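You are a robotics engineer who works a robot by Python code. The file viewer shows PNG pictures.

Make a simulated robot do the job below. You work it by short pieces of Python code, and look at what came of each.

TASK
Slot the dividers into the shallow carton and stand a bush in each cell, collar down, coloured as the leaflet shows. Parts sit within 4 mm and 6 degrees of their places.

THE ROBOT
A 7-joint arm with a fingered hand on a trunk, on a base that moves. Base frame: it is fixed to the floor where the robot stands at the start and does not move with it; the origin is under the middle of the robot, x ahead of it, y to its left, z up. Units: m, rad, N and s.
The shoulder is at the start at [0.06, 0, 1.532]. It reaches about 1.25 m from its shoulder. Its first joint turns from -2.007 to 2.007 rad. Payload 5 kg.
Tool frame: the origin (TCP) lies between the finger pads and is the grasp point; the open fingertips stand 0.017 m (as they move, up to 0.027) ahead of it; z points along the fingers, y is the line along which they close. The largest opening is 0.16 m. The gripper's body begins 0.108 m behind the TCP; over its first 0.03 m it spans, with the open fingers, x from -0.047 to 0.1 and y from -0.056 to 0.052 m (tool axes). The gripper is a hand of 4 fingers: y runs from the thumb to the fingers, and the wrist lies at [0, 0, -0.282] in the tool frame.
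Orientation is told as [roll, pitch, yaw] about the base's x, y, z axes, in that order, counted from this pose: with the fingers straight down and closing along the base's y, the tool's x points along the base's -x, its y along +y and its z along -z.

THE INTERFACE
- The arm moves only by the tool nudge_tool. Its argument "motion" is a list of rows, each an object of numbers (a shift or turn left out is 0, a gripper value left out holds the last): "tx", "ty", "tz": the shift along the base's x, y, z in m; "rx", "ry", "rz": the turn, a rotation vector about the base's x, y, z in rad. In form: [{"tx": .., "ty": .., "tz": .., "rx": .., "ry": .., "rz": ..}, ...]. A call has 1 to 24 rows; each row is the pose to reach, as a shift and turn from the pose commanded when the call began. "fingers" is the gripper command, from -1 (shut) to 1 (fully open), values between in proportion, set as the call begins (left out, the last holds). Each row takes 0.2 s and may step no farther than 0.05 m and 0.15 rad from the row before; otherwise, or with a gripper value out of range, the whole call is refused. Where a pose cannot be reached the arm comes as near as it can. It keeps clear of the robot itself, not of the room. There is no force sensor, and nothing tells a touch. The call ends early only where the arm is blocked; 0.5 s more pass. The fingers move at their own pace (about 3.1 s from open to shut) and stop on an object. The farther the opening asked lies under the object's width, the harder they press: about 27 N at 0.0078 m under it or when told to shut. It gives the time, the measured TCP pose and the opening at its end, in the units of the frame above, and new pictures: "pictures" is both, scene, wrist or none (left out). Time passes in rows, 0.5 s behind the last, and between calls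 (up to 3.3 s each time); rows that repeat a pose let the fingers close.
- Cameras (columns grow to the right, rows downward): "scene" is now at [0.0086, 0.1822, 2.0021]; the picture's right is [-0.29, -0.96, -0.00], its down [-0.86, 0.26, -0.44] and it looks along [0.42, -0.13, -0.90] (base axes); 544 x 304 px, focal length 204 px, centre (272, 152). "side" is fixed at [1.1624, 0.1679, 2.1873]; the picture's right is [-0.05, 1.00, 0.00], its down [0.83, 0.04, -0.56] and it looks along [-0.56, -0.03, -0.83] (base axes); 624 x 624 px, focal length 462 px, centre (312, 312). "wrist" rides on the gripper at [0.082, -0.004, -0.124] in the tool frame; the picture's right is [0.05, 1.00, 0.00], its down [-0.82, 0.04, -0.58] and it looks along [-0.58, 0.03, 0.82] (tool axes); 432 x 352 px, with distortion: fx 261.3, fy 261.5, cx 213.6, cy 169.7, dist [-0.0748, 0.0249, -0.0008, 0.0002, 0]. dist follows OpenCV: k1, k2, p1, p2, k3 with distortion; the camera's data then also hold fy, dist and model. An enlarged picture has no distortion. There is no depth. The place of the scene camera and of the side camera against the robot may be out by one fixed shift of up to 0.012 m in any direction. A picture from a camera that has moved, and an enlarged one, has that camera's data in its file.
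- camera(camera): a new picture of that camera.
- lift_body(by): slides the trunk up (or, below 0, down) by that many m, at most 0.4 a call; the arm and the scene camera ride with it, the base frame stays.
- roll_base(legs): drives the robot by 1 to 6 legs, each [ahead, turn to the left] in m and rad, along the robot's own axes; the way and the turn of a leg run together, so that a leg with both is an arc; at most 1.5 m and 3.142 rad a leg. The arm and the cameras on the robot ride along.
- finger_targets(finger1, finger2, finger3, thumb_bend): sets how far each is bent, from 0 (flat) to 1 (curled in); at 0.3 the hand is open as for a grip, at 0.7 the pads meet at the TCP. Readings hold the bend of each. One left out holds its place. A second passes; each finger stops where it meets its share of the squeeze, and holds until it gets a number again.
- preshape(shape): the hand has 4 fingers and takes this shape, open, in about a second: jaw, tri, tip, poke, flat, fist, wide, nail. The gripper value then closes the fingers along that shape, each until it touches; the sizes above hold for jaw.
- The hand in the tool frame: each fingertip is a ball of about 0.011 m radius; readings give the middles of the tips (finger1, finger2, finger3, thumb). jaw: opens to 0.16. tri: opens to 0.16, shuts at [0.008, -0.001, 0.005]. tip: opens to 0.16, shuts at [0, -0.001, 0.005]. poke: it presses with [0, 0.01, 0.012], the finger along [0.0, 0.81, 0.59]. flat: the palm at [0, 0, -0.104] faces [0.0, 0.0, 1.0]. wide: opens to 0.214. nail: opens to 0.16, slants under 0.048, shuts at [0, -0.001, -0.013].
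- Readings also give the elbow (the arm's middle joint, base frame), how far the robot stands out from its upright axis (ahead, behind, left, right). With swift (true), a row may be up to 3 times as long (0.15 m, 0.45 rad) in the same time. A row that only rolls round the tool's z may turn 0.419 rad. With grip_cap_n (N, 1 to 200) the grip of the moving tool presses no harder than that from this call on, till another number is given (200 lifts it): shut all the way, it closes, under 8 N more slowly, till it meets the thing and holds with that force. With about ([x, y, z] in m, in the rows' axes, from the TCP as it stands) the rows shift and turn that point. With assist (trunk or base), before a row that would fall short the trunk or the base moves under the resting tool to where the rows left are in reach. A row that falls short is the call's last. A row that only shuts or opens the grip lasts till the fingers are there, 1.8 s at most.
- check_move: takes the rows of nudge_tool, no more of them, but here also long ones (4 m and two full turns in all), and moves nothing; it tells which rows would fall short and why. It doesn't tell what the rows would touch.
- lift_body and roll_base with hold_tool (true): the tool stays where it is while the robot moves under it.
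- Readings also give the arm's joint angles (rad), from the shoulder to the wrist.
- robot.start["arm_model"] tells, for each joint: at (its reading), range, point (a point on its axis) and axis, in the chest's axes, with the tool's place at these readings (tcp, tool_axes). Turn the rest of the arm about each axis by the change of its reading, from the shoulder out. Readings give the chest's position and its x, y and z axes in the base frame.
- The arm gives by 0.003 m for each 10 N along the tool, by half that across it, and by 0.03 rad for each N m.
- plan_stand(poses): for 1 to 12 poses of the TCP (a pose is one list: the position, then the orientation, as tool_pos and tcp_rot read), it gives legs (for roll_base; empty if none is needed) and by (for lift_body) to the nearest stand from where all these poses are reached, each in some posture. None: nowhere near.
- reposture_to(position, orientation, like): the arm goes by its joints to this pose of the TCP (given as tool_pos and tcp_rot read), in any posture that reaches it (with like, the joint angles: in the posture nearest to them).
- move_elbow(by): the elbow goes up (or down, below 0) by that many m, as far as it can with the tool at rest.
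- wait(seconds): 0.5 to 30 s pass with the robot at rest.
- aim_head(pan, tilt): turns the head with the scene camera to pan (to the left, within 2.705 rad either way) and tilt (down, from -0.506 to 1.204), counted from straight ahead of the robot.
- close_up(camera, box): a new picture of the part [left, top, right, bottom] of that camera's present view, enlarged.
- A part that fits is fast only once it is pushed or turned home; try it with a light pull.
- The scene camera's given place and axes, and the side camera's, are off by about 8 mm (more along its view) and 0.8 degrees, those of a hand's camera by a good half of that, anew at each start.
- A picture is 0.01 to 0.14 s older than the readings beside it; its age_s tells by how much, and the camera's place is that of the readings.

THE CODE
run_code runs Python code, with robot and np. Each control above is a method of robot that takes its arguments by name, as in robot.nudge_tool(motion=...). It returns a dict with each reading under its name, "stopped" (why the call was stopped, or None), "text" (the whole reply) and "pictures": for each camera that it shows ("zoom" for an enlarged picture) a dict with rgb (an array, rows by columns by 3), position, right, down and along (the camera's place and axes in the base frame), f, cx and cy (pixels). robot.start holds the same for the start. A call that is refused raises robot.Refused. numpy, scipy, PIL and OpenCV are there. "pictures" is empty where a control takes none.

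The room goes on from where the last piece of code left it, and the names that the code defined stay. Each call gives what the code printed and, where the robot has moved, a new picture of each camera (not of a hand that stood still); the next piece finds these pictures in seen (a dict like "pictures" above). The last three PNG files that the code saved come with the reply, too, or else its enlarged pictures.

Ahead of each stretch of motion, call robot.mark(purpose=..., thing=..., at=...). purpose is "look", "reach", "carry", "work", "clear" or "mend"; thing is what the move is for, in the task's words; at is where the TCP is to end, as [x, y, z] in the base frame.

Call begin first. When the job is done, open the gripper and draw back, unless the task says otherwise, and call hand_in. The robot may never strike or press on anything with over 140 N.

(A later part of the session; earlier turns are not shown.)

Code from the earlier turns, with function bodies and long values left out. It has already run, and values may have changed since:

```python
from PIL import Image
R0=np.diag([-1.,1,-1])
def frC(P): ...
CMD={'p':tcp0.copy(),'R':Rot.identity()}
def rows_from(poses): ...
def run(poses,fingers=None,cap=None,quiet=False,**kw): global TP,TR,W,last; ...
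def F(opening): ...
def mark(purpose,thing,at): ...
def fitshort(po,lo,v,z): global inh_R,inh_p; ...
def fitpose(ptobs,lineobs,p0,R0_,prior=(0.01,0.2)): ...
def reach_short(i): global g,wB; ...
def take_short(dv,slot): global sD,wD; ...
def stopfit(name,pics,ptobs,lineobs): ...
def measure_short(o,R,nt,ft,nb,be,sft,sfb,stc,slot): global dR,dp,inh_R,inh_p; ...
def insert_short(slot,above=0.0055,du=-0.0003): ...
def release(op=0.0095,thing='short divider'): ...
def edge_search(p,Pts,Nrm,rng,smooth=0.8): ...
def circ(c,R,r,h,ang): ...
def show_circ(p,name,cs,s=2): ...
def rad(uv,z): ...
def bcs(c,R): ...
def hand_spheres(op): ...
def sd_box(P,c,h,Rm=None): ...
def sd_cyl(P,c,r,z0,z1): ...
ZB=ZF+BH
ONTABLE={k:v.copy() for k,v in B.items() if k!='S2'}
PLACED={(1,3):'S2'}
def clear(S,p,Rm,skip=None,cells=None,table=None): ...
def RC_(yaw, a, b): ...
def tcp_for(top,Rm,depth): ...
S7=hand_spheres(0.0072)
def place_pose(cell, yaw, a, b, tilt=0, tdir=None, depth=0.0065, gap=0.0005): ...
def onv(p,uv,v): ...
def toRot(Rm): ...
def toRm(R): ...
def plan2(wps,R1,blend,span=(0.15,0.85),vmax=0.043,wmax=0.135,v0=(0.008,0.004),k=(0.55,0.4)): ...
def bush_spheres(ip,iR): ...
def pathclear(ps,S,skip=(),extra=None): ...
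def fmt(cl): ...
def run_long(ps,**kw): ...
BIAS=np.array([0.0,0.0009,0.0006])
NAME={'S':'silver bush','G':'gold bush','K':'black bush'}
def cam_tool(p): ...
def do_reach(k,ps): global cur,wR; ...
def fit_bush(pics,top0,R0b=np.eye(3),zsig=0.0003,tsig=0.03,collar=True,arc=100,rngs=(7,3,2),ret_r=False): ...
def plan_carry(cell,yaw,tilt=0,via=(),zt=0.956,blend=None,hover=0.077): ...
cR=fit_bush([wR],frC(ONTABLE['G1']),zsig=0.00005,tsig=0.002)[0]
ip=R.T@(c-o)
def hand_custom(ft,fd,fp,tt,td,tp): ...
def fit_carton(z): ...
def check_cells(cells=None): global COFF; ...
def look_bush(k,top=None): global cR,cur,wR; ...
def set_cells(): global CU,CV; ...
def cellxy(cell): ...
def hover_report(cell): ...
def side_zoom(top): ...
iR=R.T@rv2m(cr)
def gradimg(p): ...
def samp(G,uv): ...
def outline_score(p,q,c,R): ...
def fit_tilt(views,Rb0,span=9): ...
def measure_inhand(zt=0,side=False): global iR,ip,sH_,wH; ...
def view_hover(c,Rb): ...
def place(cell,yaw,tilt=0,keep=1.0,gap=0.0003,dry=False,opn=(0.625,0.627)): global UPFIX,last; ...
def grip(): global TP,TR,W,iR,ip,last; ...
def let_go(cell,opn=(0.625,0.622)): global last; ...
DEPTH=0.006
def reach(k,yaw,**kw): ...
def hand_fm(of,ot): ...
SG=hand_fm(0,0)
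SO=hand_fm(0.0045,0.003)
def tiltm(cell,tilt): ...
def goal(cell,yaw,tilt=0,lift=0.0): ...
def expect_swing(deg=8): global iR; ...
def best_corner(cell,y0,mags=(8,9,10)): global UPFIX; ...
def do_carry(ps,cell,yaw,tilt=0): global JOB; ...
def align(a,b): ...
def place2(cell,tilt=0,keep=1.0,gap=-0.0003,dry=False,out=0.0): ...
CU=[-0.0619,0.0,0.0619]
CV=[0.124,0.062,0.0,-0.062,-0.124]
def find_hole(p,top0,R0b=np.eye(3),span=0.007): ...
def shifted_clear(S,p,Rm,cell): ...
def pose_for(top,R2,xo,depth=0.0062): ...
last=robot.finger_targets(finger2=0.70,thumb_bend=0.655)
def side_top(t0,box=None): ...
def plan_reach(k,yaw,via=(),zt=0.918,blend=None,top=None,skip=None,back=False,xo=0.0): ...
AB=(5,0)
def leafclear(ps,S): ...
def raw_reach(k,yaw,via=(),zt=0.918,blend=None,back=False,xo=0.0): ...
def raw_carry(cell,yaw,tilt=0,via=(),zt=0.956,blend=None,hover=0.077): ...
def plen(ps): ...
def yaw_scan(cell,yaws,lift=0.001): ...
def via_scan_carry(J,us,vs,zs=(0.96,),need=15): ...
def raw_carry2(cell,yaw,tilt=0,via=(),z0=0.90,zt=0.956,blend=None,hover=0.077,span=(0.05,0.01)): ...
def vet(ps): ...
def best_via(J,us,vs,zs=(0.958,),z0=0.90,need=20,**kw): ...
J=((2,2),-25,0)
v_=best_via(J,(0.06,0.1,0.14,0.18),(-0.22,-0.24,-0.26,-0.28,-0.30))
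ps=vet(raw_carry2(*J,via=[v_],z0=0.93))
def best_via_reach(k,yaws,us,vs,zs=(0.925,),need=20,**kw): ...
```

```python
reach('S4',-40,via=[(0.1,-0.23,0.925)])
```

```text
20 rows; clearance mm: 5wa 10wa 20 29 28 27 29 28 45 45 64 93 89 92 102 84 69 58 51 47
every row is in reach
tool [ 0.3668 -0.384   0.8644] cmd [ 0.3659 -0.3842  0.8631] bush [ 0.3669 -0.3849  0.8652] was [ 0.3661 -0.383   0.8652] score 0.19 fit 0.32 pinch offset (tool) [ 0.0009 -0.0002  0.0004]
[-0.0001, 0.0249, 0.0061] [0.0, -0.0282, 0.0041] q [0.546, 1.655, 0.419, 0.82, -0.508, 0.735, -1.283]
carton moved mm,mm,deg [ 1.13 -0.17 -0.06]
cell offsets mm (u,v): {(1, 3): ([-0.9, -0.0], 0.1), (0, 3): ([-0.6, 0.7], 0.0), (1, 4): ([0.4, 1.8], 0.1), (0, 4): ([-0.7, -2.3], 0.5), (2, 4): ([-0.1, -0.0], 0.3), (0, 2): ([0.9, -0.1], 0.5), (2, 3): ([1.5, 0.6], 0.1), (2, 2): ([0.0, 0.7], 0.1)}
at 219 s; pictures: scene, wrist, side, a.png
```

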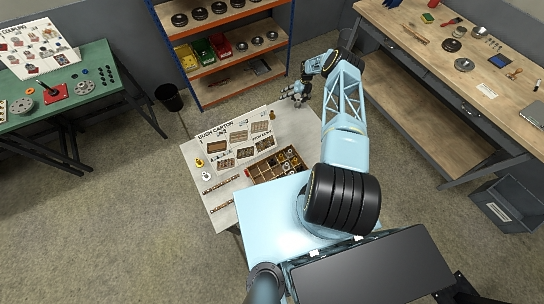

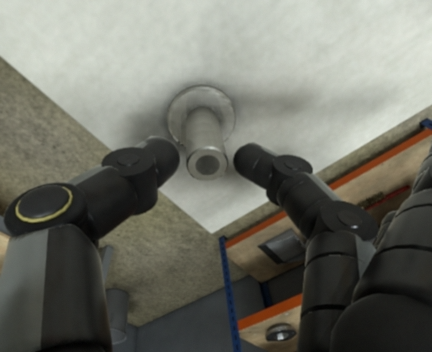

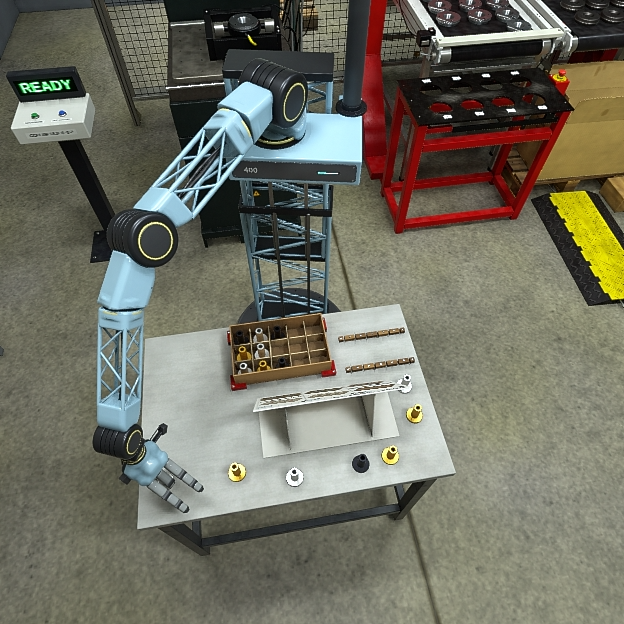

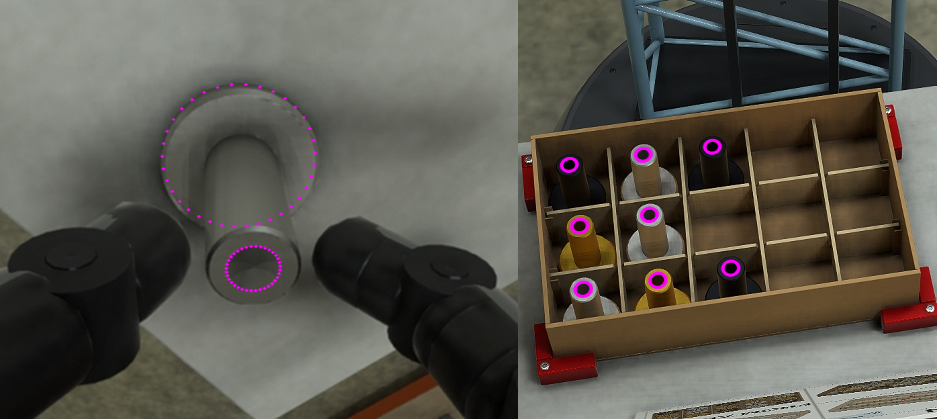

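```python
c,Rb=grip(); expect_swing(); UPFIX=1.0
yaw_scan((1,1),(-50,-45,-40,-35,-30))
J=((1,1),-40,0); v_=best_via(J,(0.03,0.06,0.1,0.14,0.18),(-0.16,-0.19,-0.22,-0.25,-0.28),z0=0.93); ps=vet(raw_carry2(*J,via=[v_],z0=0.93))
```

```text
grip: tips [-0.0011, 0.0193, 0.0099] [-0.0006, -0.0226, 0.0048] bend [0.0, 0.65, 0.0, 0.66] in hand [ 0.0014 -0.0004 -0.001 ] tilt deg [-1.3  0.7] score 0.72
-50 open 3.9 div  grip 5.7 div  leaflet at hover 104
-45 open 2.8 div  grip 4.6 div  leaflet at hover 109
-40 open 1.9 div  grip 3.6 div  leaflet at hover 114
-35 open 1.5 div  grip 2.9 div  leaflet at hover 120
-30 open 1.3 div  grip 2.4 div  leaflet at hover 126
[(25, 0.655, 0.1, -0.19, 0.958), (27, 0.659, 0.14, -0.25, 0.958), (25, 0.662, 0.06, -0.16, 0.958), (41, 0.665, 0.1, -0.22, 0.958)] (96, 0.736, 0.03, -0.28, 0.958)
20 rows; clearance mm: 3ta 16 38 59 69 73 75 42 26 29 15 15 16 18 21 21 24 34 38 32
every row is in reach
at 220 s; pictures: scene, wrist, side, 483_zoom.png
```

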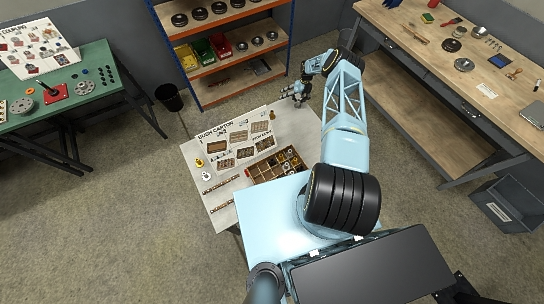

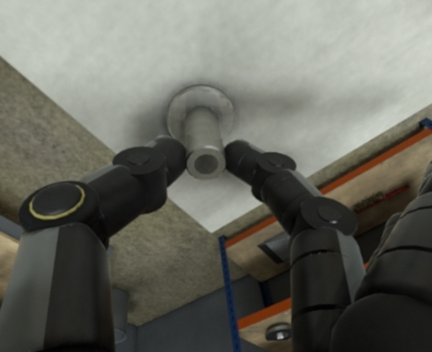

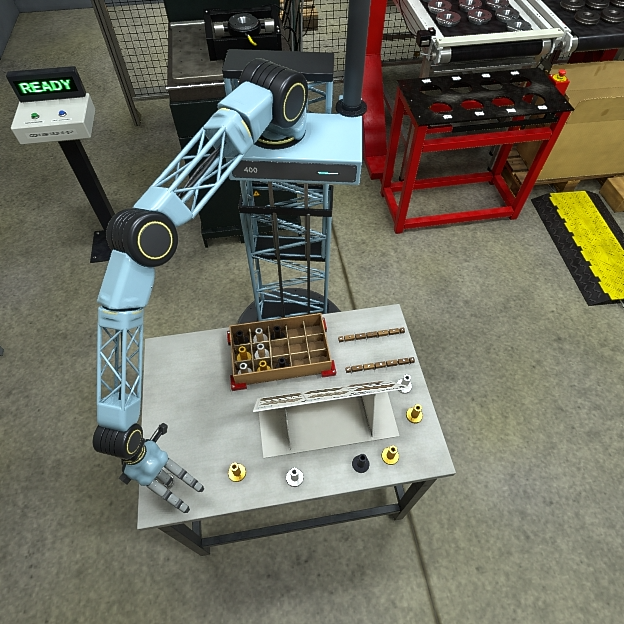

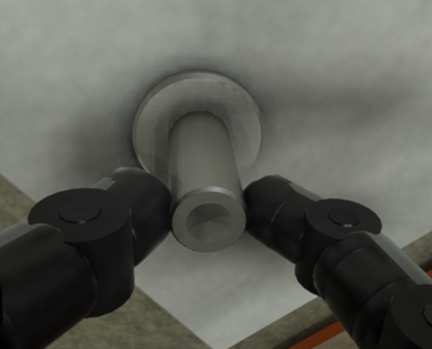

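```python
J=((1,1),-48,0); ps=vet(raw_carry2(*J,via=[(0.1,-0.20,0.958)],z0=0.93)); do_carry(ps,*J); place2((1,1),dry=True,gap=0.0)
```

```text
20 rows; clearance mm: 3ta 16 38 60 70 73 77 49 31 31 16 16 16 19 21 21 24 34 38 32
every row is in reach
score 0.87
in hand [ 0.0018  0.0009 -0.001 ] base [0.002  0.0606 0.8798] off mm [ 0.8 -1.2] tilt [-0.3  0.8] bend [0.0, 0.65, 0.0, 0.65] q [-0.065, 1.25, 0.051, 2.384, -0.112, -0.583, -0.784]
hand clearance 39 24 13 7di 5di 4di open (np.float64(0.002151137621762683), 'div') hand lean deg 8.0
at 225 s; pictures: scene, wrist, side, a.png
```

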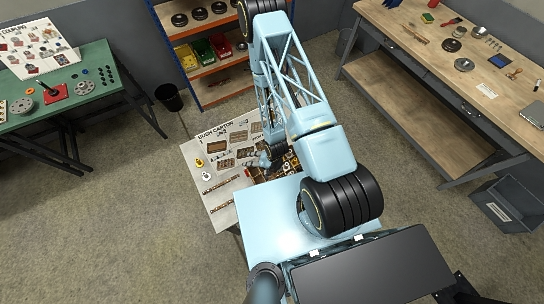

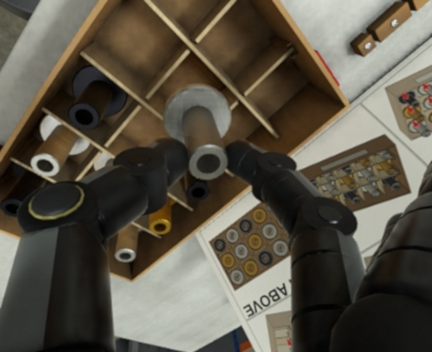

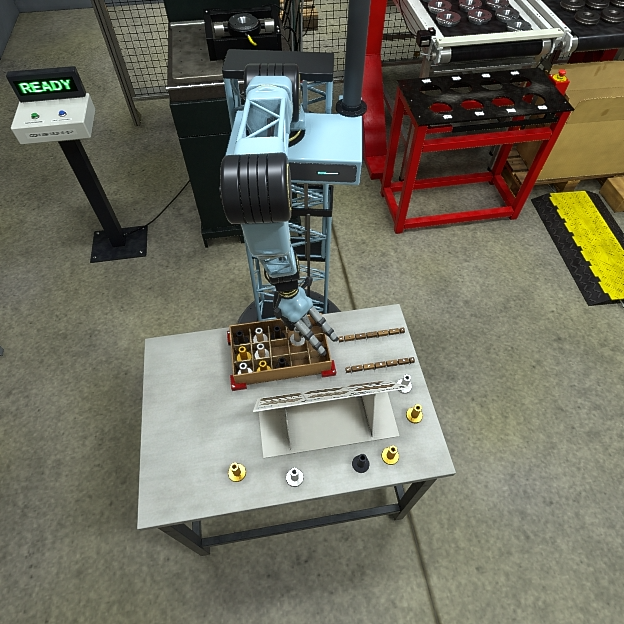

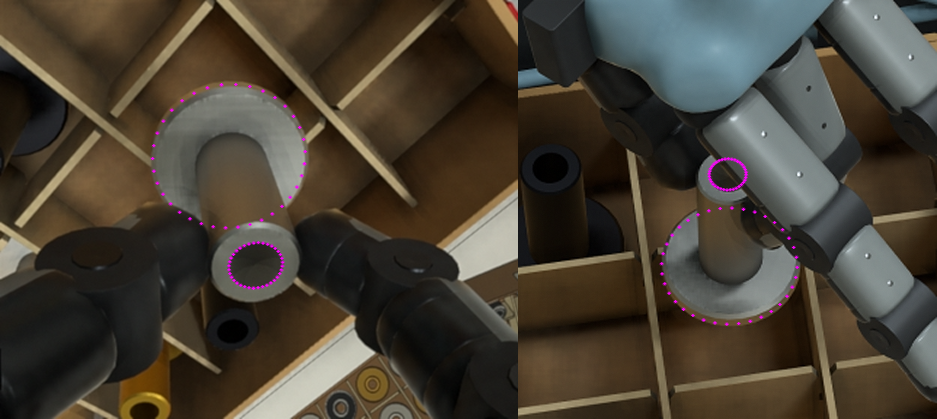

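```python
place2((1,1),gap=0.0)
best_via_reach('G3',(-35,-30,-25,-20),(0.1,0.14,0.18,0.22),(-0.25,-0.27,-0.29,-0.31))
```

```text
hand clearance 39 24 13 7di 5di 4di open (np.float64(0.002151137621762683), 'div') hand lean deg 8.0
set down: base z 0.8042 off mm [-0.4  1.4] bend [0.0, 0.65, 0.0, 0.65]
released: top off mm [0.2 0.6] score 0.85 tips [-0.0003, 0.0263, 0.0067] [0.0003, -0.0249, 0.0034]
G3 -35 [] (19, 0.736, 0.1, -0.31, 0.925)
G3 -30 [(20, 0.689, 0.14, -0.29, 0.925), (20, 0.711, 0.1, -0.29, 0.925), (25, 0.713, 0.14, -0.31, 0.925)] (26, 0.736, 0.1, -0.31, 0.925)
G3 -25 [(22, 0.689, 0.14, -0.29, 0.925), (25, 0.713, 0.14, -0.31, 0.925), (24, 0.736, 0.1, -0.31, 0.925)] (25, 0.713, 0.14, -0.31, 0.925)
G3 -20 [(26, 0.713, 0.14, -0.31, 0.925)] (26, 0.713, 0.14, -0.31, 0.925)
at 228 s; pictures: scene, wrist, side, b.png
```

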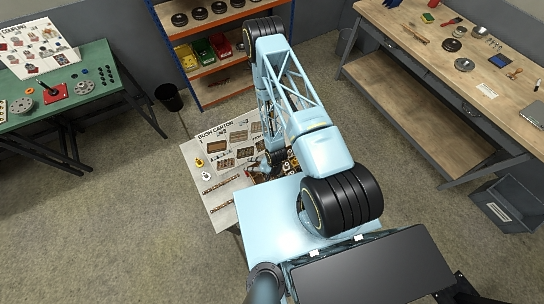

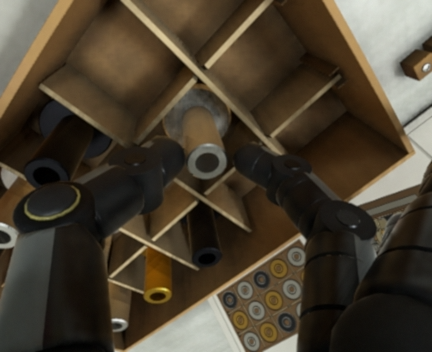

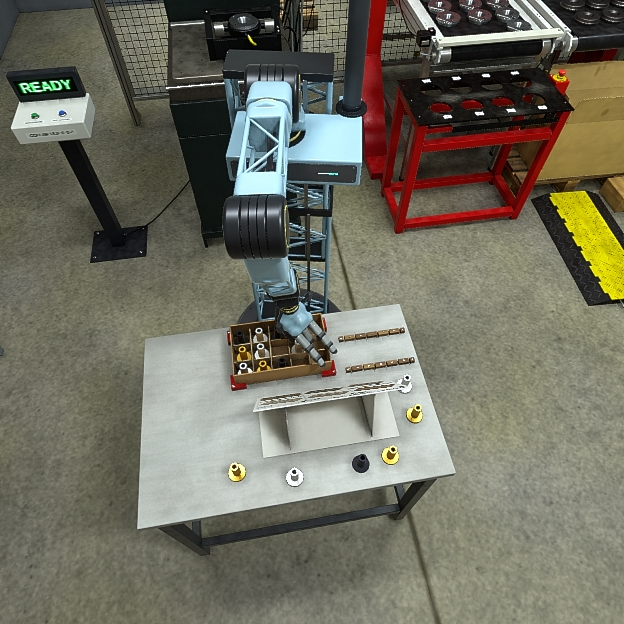

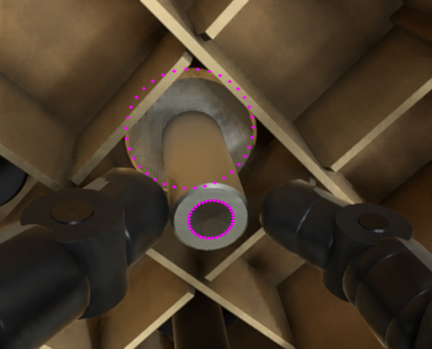

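```python
reach('G3',-25,via=[(0.14,-0.30,0.925)])
```

```text
22 rows; clearance mm: 8di 24 40 34 30 34 27 27 23 38 52 43 30 28 32 38 38 33 34 34 33 30
every row is in reach
tool [ 0.3751 -0.1758  0.863 ] cmd [ 0.3742 -0.1764  0.8631] bush [ 0.3752 -0.1764  0.8652] was [ 0.3744 -0.1751  0.8652] score 0.98 fit 0.37 pinch offset (tool) [ 0.0003 -0.0005 -0.0009]
[-0.0003, 0.0263, 0.0067] [-0.0004, -0.0285, 0.0051] q [0.37, 1.522, 0.389, 1.204, -0.642, 0.522, -1.122]
carton moved mm,mm,deg [ 1.13 -0.18 -0.07]
cell offsets mm (u,v): {(1, 3): ([-0.9, -0.1], 0.1), (0, 3): ([-0.6, 0.7], 0.1), (1, 4): ([0.4, 1.8], 0.1), (0, 4): ([-0.6, -2.3], 0.1), (2, 4): ([-0.1, -0.0], 0.1), (0, 2): ([0.9, -0.1], 0.5), (2, 3): ([1.5, 0.6], 0.1), (2, 2): ([0.0, 0.7], 0.1), (1, 1): ([0.4, 1.3], 0.1)}
at 233 s; pictures: scene, wrist, side, a.png
```

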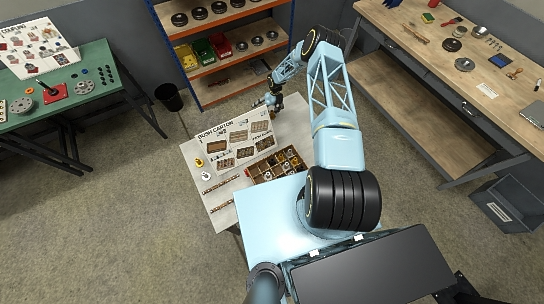

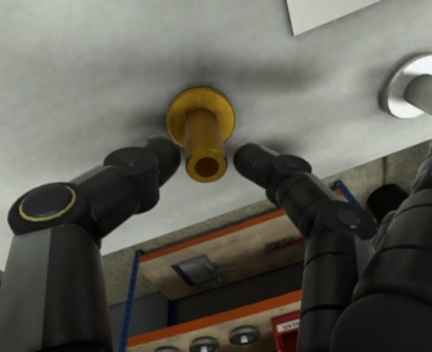

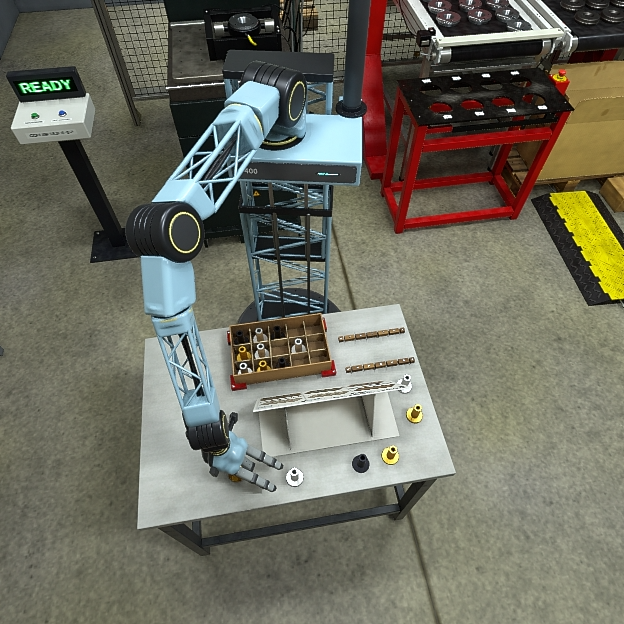

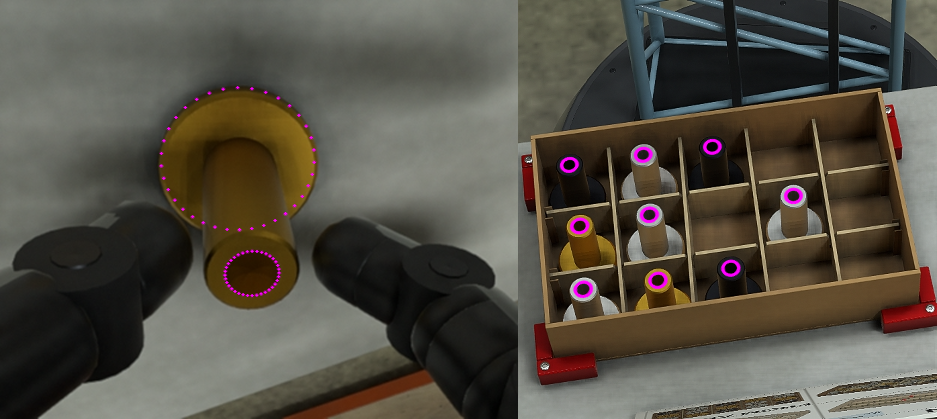

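```python
c,Rb=grip(); expect_swing(); UPFIX=1.0
yaw_scan((1,2),(-55,-50,-45,-40,-35,-30))
J=((1,2),-48,0); v_=best_via(J,(0.1,0.14,0.18,0.22),(-0.25,-0.27,-0.29,-0.31,-0.33),z0=0.90); ps=vet(raw_carry2(*J,via=[v_],z0=0.90))
```

```text
grip: tips [-0.0001, 0.0191, 0.0089] [0.0004, -0.0237, 0.0047] bend [0.0, 0.65, 0.0, 0.66] in hand [ 0.0006 -0.0001 -0.0023] tilt deg [-0.9  0.4] score 0.9
-55 open 1.8 div  grip 4.1 div  leaflet at hover 100
-50 open 3.0 div  grip 5.2 div  leaflet at hover 104
-45 open 2.1 div  grip 4.1 div  leaflet at hover 109
-40 open 1.0 div  grip 3.0 div  leaflet at hover 114
-35 open 0.3 div  grip 2.1 div  leaflet at hover 120
-30 open 0.0 div  grip 1.5 div  leaflet at hover 126
[(24, 0.574, 0.18, -0.29, 0.958), (22, 0.588, 0.14, -0.29, 0.958), (29, 0.598, 0.18, -0.31, 0.958), (30, 0.612, 0.14, -0.31, 0.958)] (35, 0.637, 0.14, -0.33, 0.958)
18 rows; clearance mm: 4ta 17 34 43 36 30 30 35 40 24 17 17 17 22 22 21 23 24
every row is in reach
at 234 s; pictures: scene, wrist, side, 505_zoom.png
```

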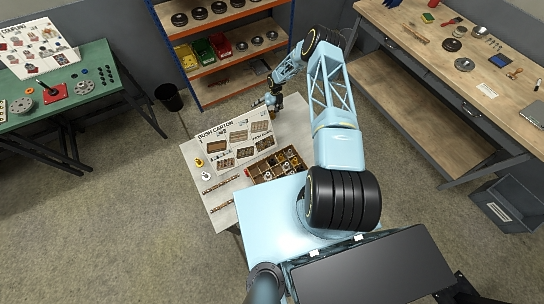

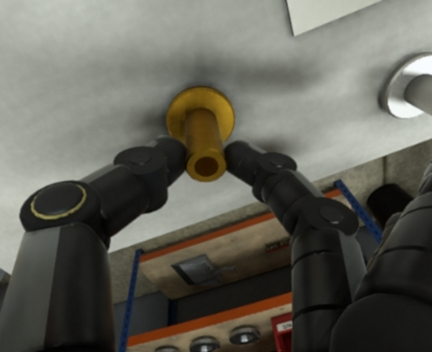

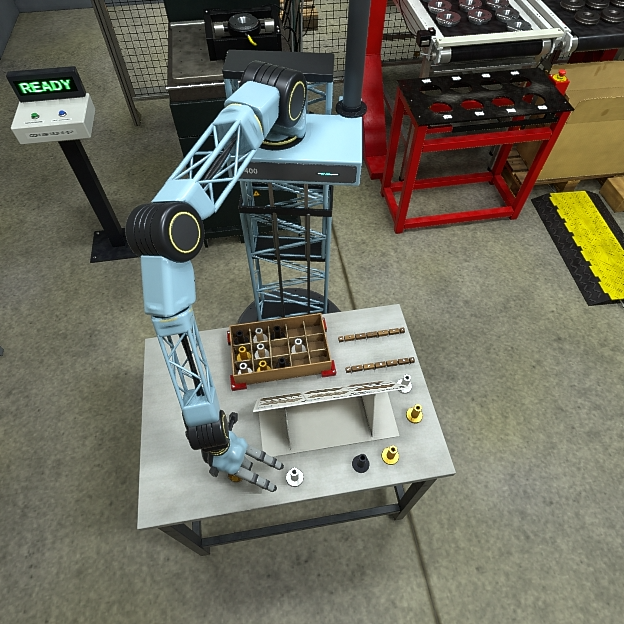

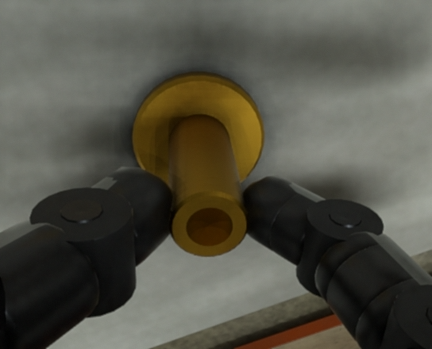

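```python
do_carry(ps,*J); place2((1,2),dry=True,gap=0.0)
```

```text
score 0.85
in hand [ 0.0012  0.0012 -0.0022] base [0.003  0.0022 0.8819] off mm [1.9 2.4] tilt [-1.9 -0.2] bend [0.0, 0.65, 0.0, 0.66] q [0.049, 1.234, -0.009, 2.372, -0.248, -0.55, -0.796]
hand clearance 32 24 13 7di 4di 3di open (np.float64(0.0016010582324210562), 'div') hand lean deg 6.5
at 238 s; pictures: scene, wrist, side, a.png
```

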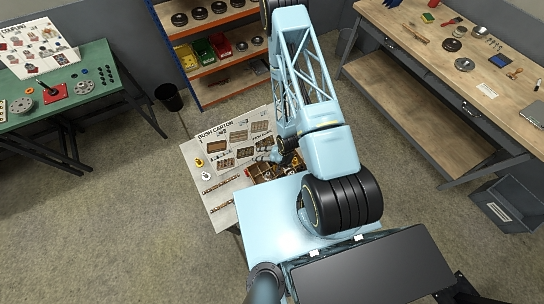

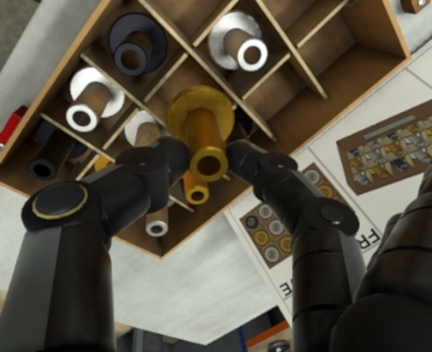

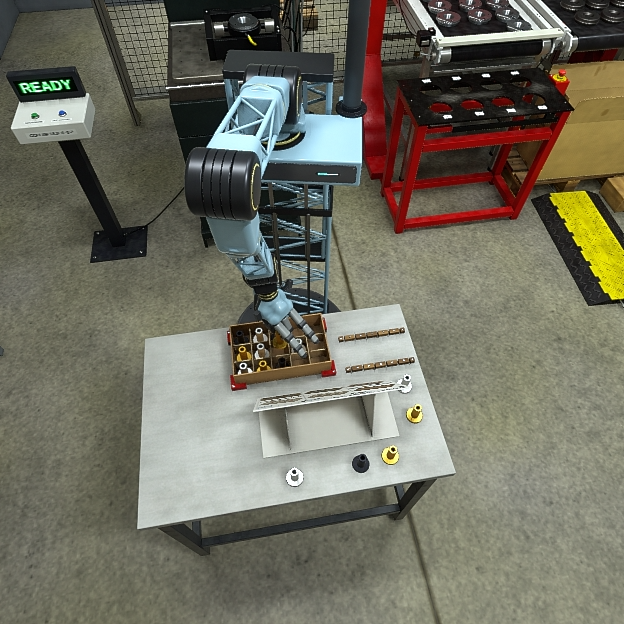

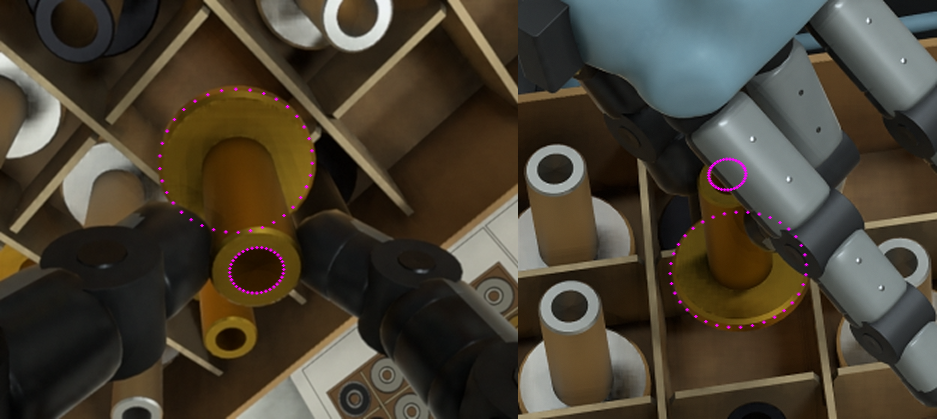

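```python
place2((1,2),gap=0.0)
def raw_reach2(k,yaw,via=(),z0=0.918,blend=None,back=False,xo=0.0,zt=None,span=(0.035,0.04)):
    Rm=RC_(yaw,*AB); e=np.cross(Rm[:,1],[0,0,1.]); e/=np.linalg.norm(e); e*=np.sign(e@Rm[:,0])
    gC=tcp_for(ONTABLE[k],Rm,DEPTH)-xo*e; g=frC(gC-BIAS); up=np.r_[CMD['p'][:2],z0]
    if back: zax=CMD['R'].as_matrix()@R0[:,2]; up=CMD['p']+zax*(z0-CMD['p'][2])/zax[2]
    wps=[up]+[frC(v) for v in via]+[np.r_[g[:2],zt or 0.926],g]
    blend=blend or [(0.022,0.03)]+[(0.08,0.08)]*len(via)+[(0.04,0.022)]
    return plan2(wps,toRot(Rm),blend,span=span,v0=(0.009,0.004))
for yaw in (-90,-75,-60,-45):
    res=[]
    for u1 in (0.18,0.22,0.26):
        for z1 in (1.11,1.13):
            for u2 in (0.40,0.42,0.44):
                ps=raw_reach2('S6',yaw,via=[(u1,-0.005,z1),(u2,-0.01,z1)]); res.append((round(leafclear(ps,S7)*1000),round(float(plen(ps)),3),len(ps),u1,z1,u2))
    print(yaw,sorted([r for r in res if r[0]>=20],key=lambda r:r[1])[:3],max(res))
```

```text
hand clearance 32 24 13 7di 4di 3di open (np.float64(0.0016010582324210562), 'div') hand lean deg 6.5
set down: base z 0.8042 off mm [-0.1 -0.3] bend [0.0, 0.64, 0.0, 0.66]
released: top off mm [-1.1 -0.2] score 1.39 tips [0.0003, 0.0255, 0.0079] [-0.0002, -0.0263, 0.0056]
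-90 [(23, 0.756, 23, 0.18, 1.11, 0.42), (24, 0.773, 24, 0.18, 1.11, 0.44), (25, 0.779, 24, 0.22, 1.13, 0.42)] (27, 0.807, 24, 0.18, 1.13, 0.44)
-75 [(23, 0.756, 23, 0.18, 1.11, 0.42), (24, 0.773, 24, 0.18, 1.11, 0.44), (20, 0.774, 24, 0.18, 1.13, 0.4)] (27, 0.807, 24, 0.18, 1.13, 0.44)
-60 [(22, 0.74, 23, 0.18, 1.11, 0.4), (20, 0.746, 23, 0.22, 1.11, 0.42), (23, 0.756, 23, 0.18, 1.11, 0.42)] (25, 0.807, 24, 0.18, 1.13, 0.44)
-45 [] (13, 0.796, 24, 0.22, 1.13, 0.44)
at 242 s; pictures: scene, wrist, side, b.png
```

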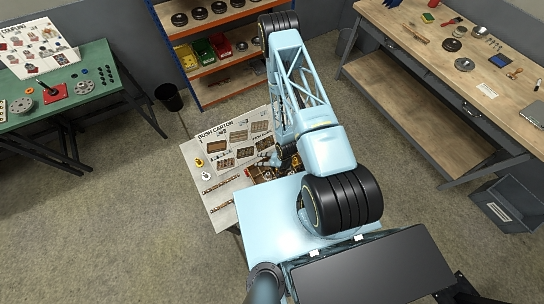

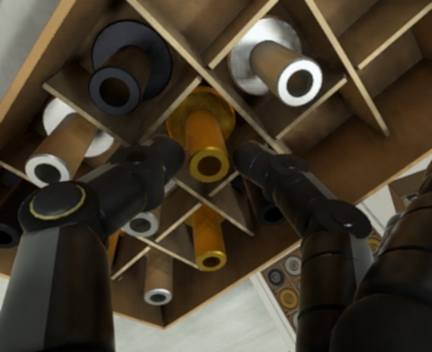

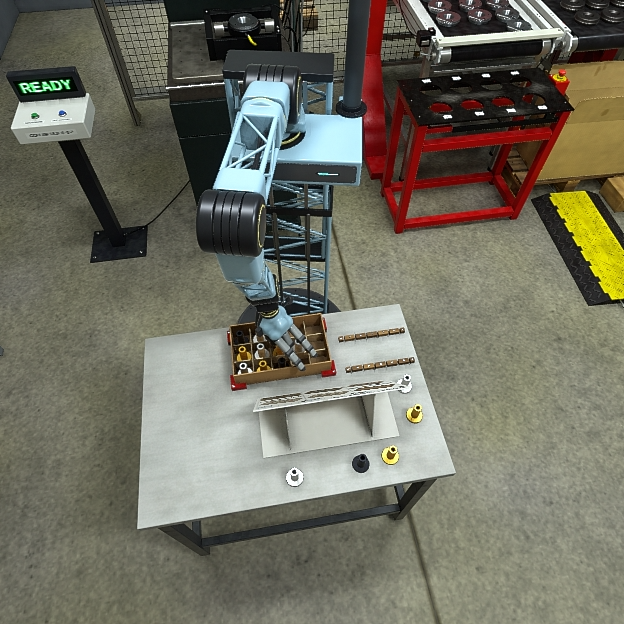

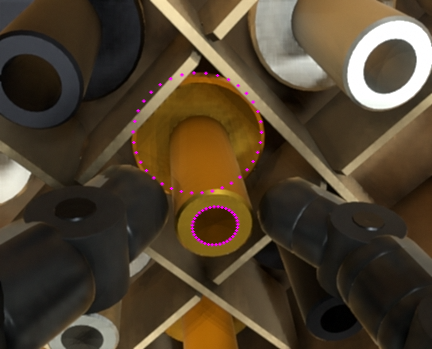

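```python
def vet_reach(ps,k,skip=None):
    cl=pathclear(ps,S7,skip=(k,list(PLACED)[-1],skip)); print(len(ps),'rows; clearance mm:',fmt(cl))
    txt=robot.check_move(motion=rows_from(ps[1::2][:23]+[ps[-1]]))['text'].split('\n')[0]; print(txt)
    assert txt.startswith('every') and min(c[0] for c in cl[1:])>0.002; return ps
def do_reach(ps,k):
    mark('reach',NAME[k[0]],ps[-1][0])
    if len(ps)<=24: run(ps,fingers=F(0.031),quiet=True)
    else: h_=len(ps)//2; run(ps[:h_],fingers=F(0.031),quiet=True); run(ps[h_:],quiet=True)
    pin=look_bush(k); print(last['fingertips'][1],last['fingertips'][3],'q',last['joint angles'])
    z,cs=check_cells(); a=show_circ(wR,None,bcs(cR,np.eye(3)),1.2); b=show_circ(z,None,cs,a.shape[0]/624); Image.fromarray(np.hstack([a,b[:a.shape[0]]])).save('a.png')
    return pin
ps=vet_reach(raw_reach2('S6',-62,via=[(0.18,-0.005,1.115),(0.422,-0.01,1.12)]),'S6'); do_reach(ps,'S6')
```

```text
24 rows; clearance mm: 6di 21 33 59 67 58 49 40 42 52 35 33 31 44 55 35 33 28 25 26 32 38 38 37
every row is in reach
tool [ 0.4158 -0.0112  0.8623] cmd [ 0.4156 -0.0115  0.8631] bush [ 0.4156 -0.013   0.8652] was [ 0.4159 -0.0104  0.8652] score 0.84 fit 0.28 pinch offset (tool) [-0.0006 -0.0007 -0.0013]
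[0.0002, 0.0264, 0.0058] [0.0002, -0.0276, 0.0041] q [-0.049, 1.464, 0.093, 1.248, -0.113, 0.365, -0.557]
carton moved mm,mm,deg [ 1.18 -0.18 -0.06]
cell offsets mm (u,v): {(1, 3): ([0.5, -0.4], 1.4), (0, 3): ([5.6, 1.4], 0.3), (1, 4): ([0.3, 1.8], 0.1), (0, 4): ([-0.7, -2.3], 0.2), (2, 4): ([-0.2, -0.0], 0.3), (0, 2): ([-8.2, -4.1], 1.7), (2, 3): ([-8.1, -2.6], 0.9), (2, 2): ([0.0, 0.8], 0.3), (1, 1): ([0.3, 1.3], 0.1), (1, 2): ([2.9, -8.0], 1.5)}
at 247 s; pictures: scene, wrist, side, a.png
```

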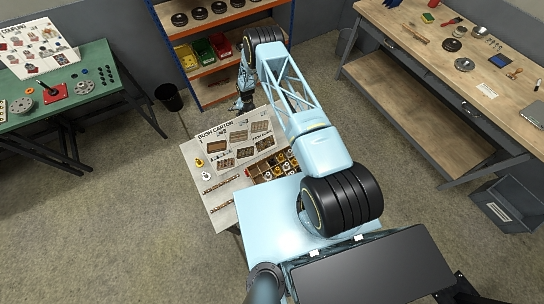

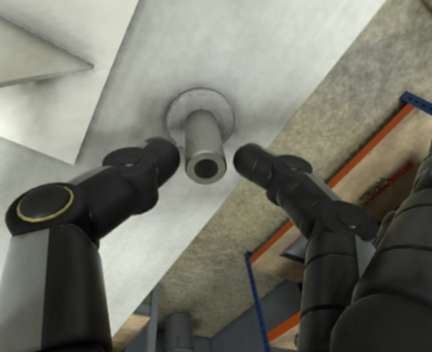

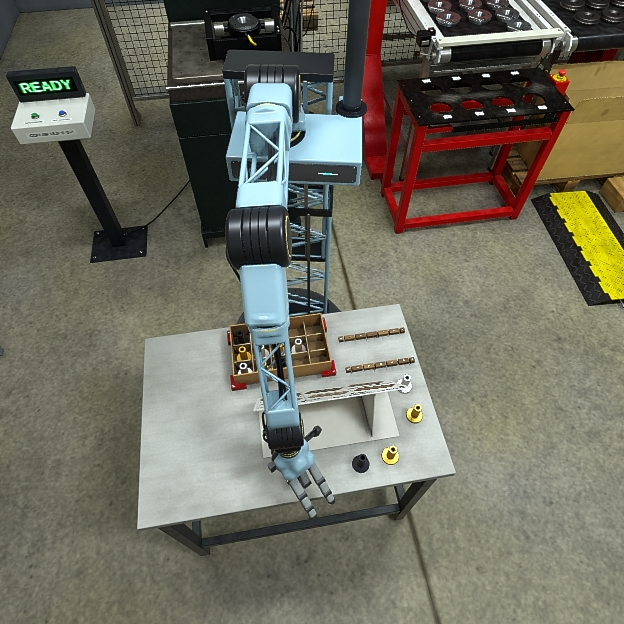

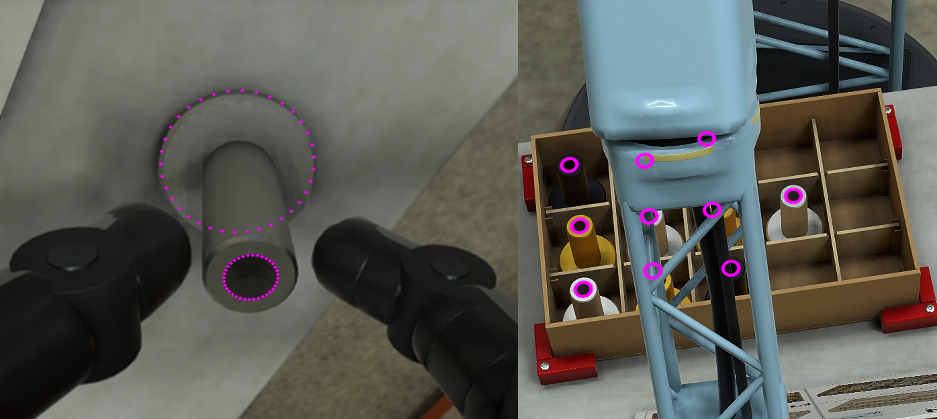

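```python
c,Rb=grip(); expect_swing(); UPFIX=1.0
yaw_scan((2,1),(-35,-30,-25,-20,-15))
J=((2,1),-27,0); S=np.vstack([hand_spheres(0),bush_spheres(ip,iR)]); res=[]
for u1 in (0.41,0.42):
  for z1 in (1.15,1.165,1.18):
    for u2 in (0.16,0.20,0.24):
        for z2 in (1.14,1.16,1.18):
          for sp in (0.2,0.3):
            ps=raw_carry2(*J,via=[(u1,-0.005,z1),(u2,0.035,z2)],z0=0.93,zt=0.975,span=(sp,0.01)); res.append((round(leafclear(ps,S)*1000),round(float(plen(ps)),3),len(ps),u1,z1,u2,z2,sp))
print(sorted([r for r in res if r[0]>=22],key=lambda r:r[1])[:5],max(res))
```

```text
grip: tips [-0.0005, 0.0184, 0.0089] [0.0004, -0.0227, 0.005] bend [0.0, 0.65, 0.0, 0.66] in hand [ 0.0003 -0.0003 -0.0028] tilt deg [0.1 0.8] score 0.78
-35 open -0.1 wall  grip 2.2 div  leaflet at hover 66
-30 open -0.3 div  grip 1.5 div  leaflet at hover 73
-25 open -0.4 div  grip 0.9 div  leaflet at hover 80
-20 open -0.4 div  grip 0.6 div  leaflet at hover 87
-15 open -0.4 div  grip 0.4 div  leaflet at hover 96
[(22, 0.72, 22, 0.41, 1.15, 0.2, 1.16, 0.2), (22, 0.72, 22, 0.41, 1.15, 0.2, 1.16, 0.3), (23, 0.722, 22, 0.41, 1.165, 0.24, 1.16, 0.2), (23, 0.722, 22, 0.41, 1.165, 0.24, 1.16, 0.3), (25, 0.726, 22, 0.41, 1.15, 0.24, 1.18, 0.2)] (25, 0.789, 23, 0.42, 1.18, 0.16, 1.18, 0.3)
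at 248 s; pictures: scene, wrist, side, 526_zoom.png
```

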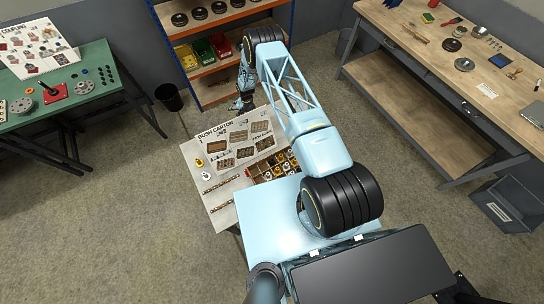

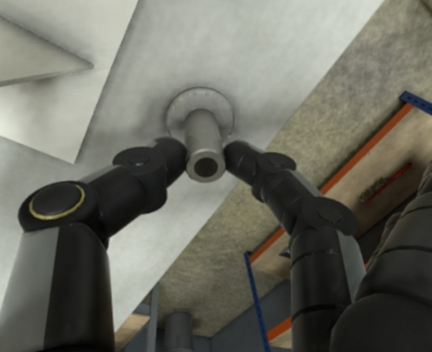

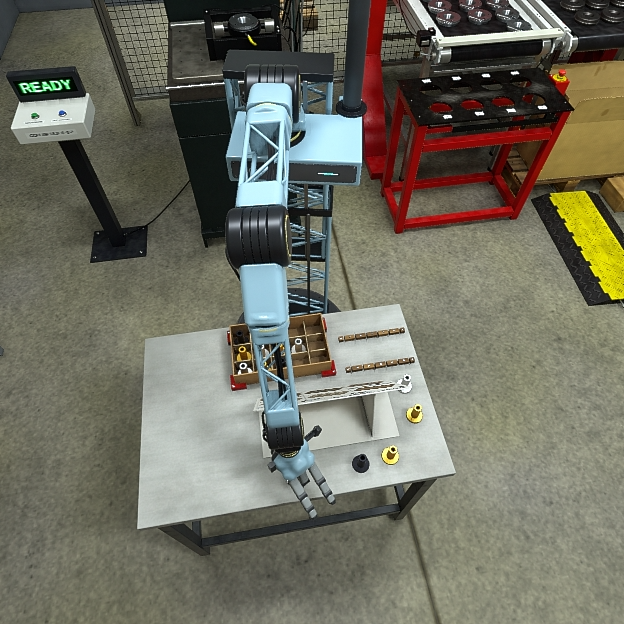

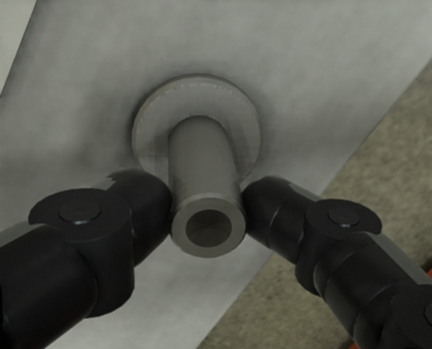

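```python
J=((2,1),-30,0); ps=vet(raw_carry2(*J,via=[(0.415,-0.005,1.16),(0.23,0.03,1.175)],z0=0.93,zt=0.975,span=(0.25,0.01))); do_carry(ps,*J); place2((2,1),dry=True,gap=0.001)
```

```text
22 rows; clearance mm: 4ta 18 25 27 37 33 48 72 52 36 35 34 44 64 55 53 63 60 39 23 12 5wa
every row is in reach
score 0.91
in hand [ 0.0006  0.0015 -0.0028] base [0.0642 0.0613 0.8807] off mm [ 1.  -0.5] tilt [0.2 2.1] bend [0.0, 0.64, 0.0, 0.65] q [-0.108, 1.199, 0.023, 2.253, -0.295, -0.377, -0.876]
hand clearance 19 9wa 7wa 5di 2di 1di open (np.float64(-0.0007475906030857227), 'div') hand lean deg 8.9
at 253 s; pictures: scene, wrist, side, a.png
```

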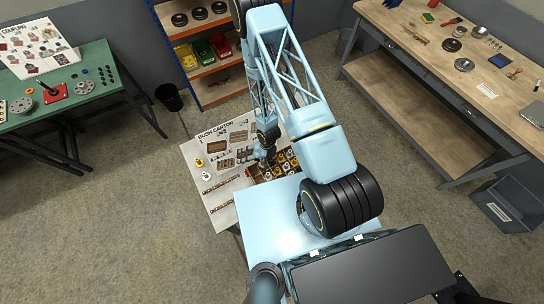

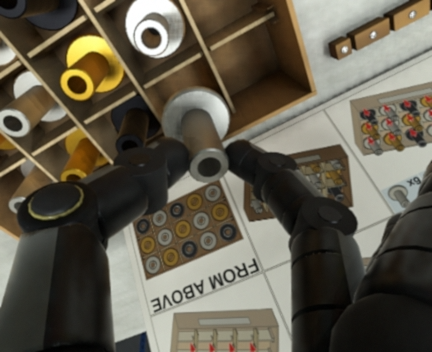

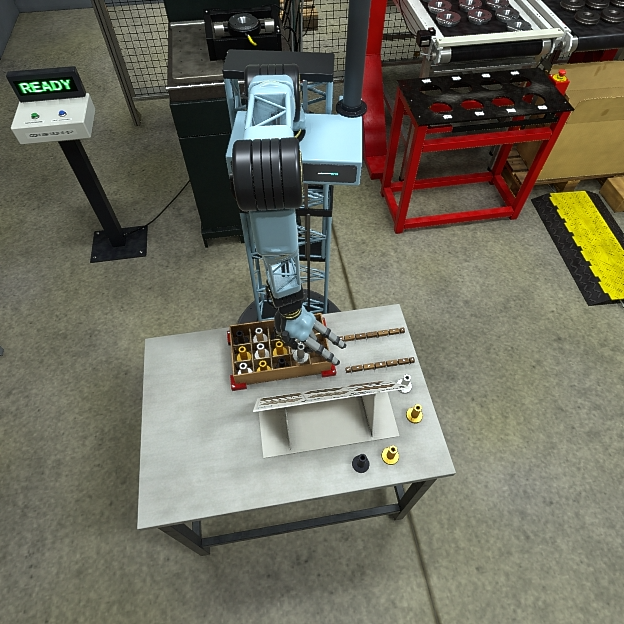

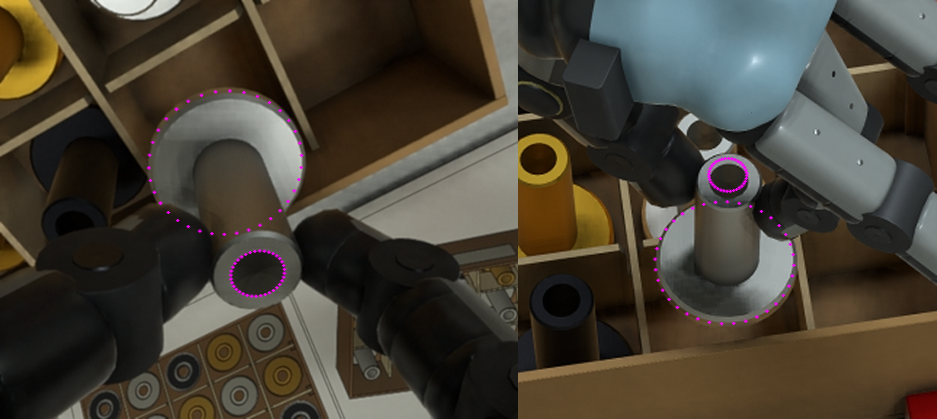

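```python
place2((2,1),gap=0.0016,keep=1.3)
```

```text
hand clearance 19 9wa 7wa 5wa 3di 2di open (np.float64(0.00016509957757184944), 'div') hand lean deg 8.6
set down: base z 0.8053 off mm [-0.9 -1.1] bend [0.0, 0.64, 0.0, 0.65]
released: top off mm [-0.2 -1.3] score 1.01 tips [-0.0003, 0.0252, 0.0076] [0.0005, -0.0272, 0.0044]
at 257 s; pictures: scene, wrist, side, b.png
```

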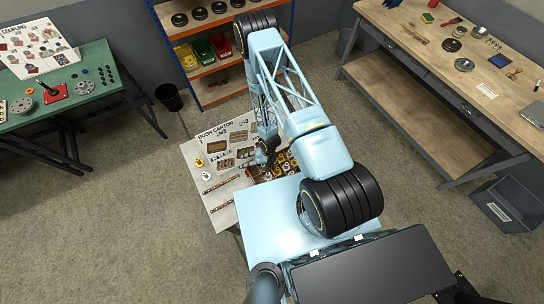

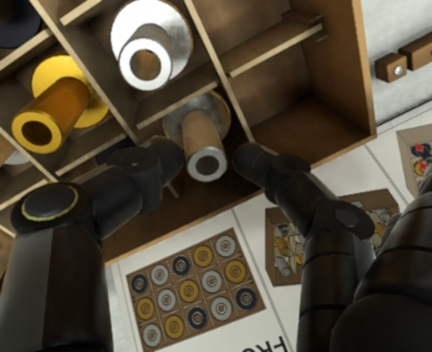

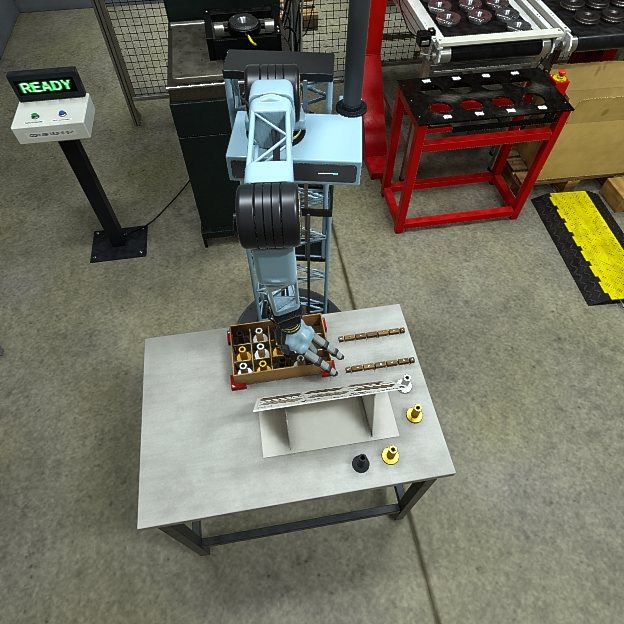

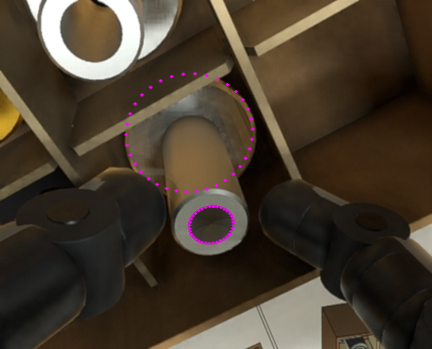

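```python
SN=hand_fm(0.005,0.0015)
print(np.abs(SG-hand_fm(0,0)).max(),np.abs(SO-hand_fm(0.006,0.003)).max())
def corner_scan(cell,y0,sg,bs=(15,20,25,30,35),xos=(0,0.0015,0.003),a=7.5):
    top=np.r_[CU[cell[0]],CV[cell[1]],ZB]
    for b in bs:
        row=[]
        for xo in xos:
            best=None
            for dy in range(-16,17,2):
                R2=RC_(y0+dy,a,sg*b); p=pose_for(top,R2,-sg*xo); cg=clear(SG,p,R2,cell,None,{}); cn=clear(SN,p,R2,cell,None,{})
                sc=min(cg[0],cn[0]+0.0005)
                if best is None or sc>best[0]: best=(sc,y0+dy,cg,cn)
            row.append('xo%.1f yaw %d grip %.1f%s/%d open %.1f%s/%d'%(xo*1e3,best[1],best[2][0]*1e3,str(best[2][1])[:2],best[2][2],best[3][0]*1e3,str(best[3][1])[:2],best[3][2]))
        print(b,' | '.join(row))
for cell,y0,sg in(((2,0),45,1),((2,0),-135,-1),((0,0),-45,-1)):
    print(cell,y0,sg); corner_scan(cell,y0,sg)
```

```text
0.0 0.0015000000000000083
(2, 0) 45 1
15 xo0.0 yaw 39 grip -0.7wa/76 open -1.7wa/76 | xo1.5 yaw 39 grip 0.4wa/76 open -0.6wa/76 | xo3.0 yaw 39 grip 0.7wa/97 open 0.5wa/97
20 xo0.0 yaw 39 grip 0.1wa/76 open -0.9wa/70 | xo1.5 yaw 39 grip 1.2wa/76 open 0.0wa/70 | xo3.0 yaw 39 grip 1.8wa/97 open 1.0wa/70
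25 xo0.0 yaw 39 grip 0.9wa/76 open -1.1wa/70 | xo1.5 yaw 41 grip 1.0wa/76 open -0.1wa/76 | xo3.0 yaw 41 grip 2.0wa/76 open 1.0wa/76
30 xo0.0 yaw 41 grip 0.7wa/76 open -0.7wa/70 | xo1.5 yaw 41 grip 1.7wa/76 open 0.3wa/70 | xo3.0 yaw 41 grip 2.8wa/76 open 1.4wa/70
35 xo0.0 yaw 41 grip 0.8wa/142 open -0.8wa/70 | xo1.5 yaw 41 grip 1.8wa/142 open 0.2wa/70 | xo3.0 yaw 41 grip 2.3wa/253 open 1.3wa/70
(2, 0) -135 -1
15 xo0.0 yaw -129 grip -0.5wa/76 open -1.5wa/76 | xo1.5 yaw -129 grip 0.6wa/76 open -0.4wa/76 | xo3.0 yaw -129 grip 0.7wa/109 open 0.5wa/109
20 xo0.0 yaw -129 grip 0.3wa/76 open -1.1wa/71 | xo1.5 yaw -129 grip 1.4wa/76 open -0.2wa/71 | xo3.0 yaw -129 grip 2.0wa/109 open 0.8wa/71
25 xo0.0 yaw -131 grip 0.1wa/76 open -0.9wa/76 | xo1.5 yaw -131 grip 1.2wa/76 open 0.1wa/76 | xo3.0 yaw -131 grip 2.2wa/76 open 1.2wa/76
30 xo0.0 yaw -131 grip 0.9wa/76 open -0.9wa/71 | xo1.5 yaw -131 grip 1.9wa/76 open 0.1wa/71 | xo3.0 yaw -131 grip 3.0wa/76 open 1.2wa/71
35 xo0.0 yaw -133 grip 0.5wa/143 open -0.6wa/143 | xo1.5 yaw -133 grip 1.5wa/143 open 0.4wa/143 | xo3.0 yaw -133 grip 2.2wa/169 open 1.4wa/143
(0, 0) -45 -1
15 xo0.0 yaw -39 grip -0.7wa/76 open -1.7wa/76 | xo1.5 yaw -39 grip 0.4wa/76 open -0.6wa/76 | xo3.0 yaw -39 grip 0.7wa/109 open 0.5wa/109
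20 xo0.0 yaw -39 grip 0.1wa/76 open -0.9wa/71 | xo1.5 yaw -39 grip 1.2wa/76 open 0.0wa/71 | xo3.0 yaw -39 grip 1.8wa/109 open 1.0wa/71
25 xo0.0 yaw -39 grip 0.9wa/76 open -1.1wa/71 | xo1.5 yaw -41 grip 1.0wa/76 open -0.1wa/76 | xo3.0 yaw -41 grip 2.0wa/76 open 1.0wa/76
30 xo0.0 yaw -41 grip 0.7wa/76 open -0.7wa/71 | xo1.5 yaw -41 grip 1.7wa/76 open 0.3wa/71 | xo3.0 yaw -41 grip 2.8wa/76 open 1.4wa/71
35 xo0.0 yaw -41 grip 0.8wa/143 open -0.8wa/71 | xo1.5 yaw -41 grip 1.8wa/143 open 0.2wa/71 | xo3.0 yaw -41 grip 2.3wa/169 open 1.3wa/71
at 257 s; pictures: none, as the robot has not moved
```

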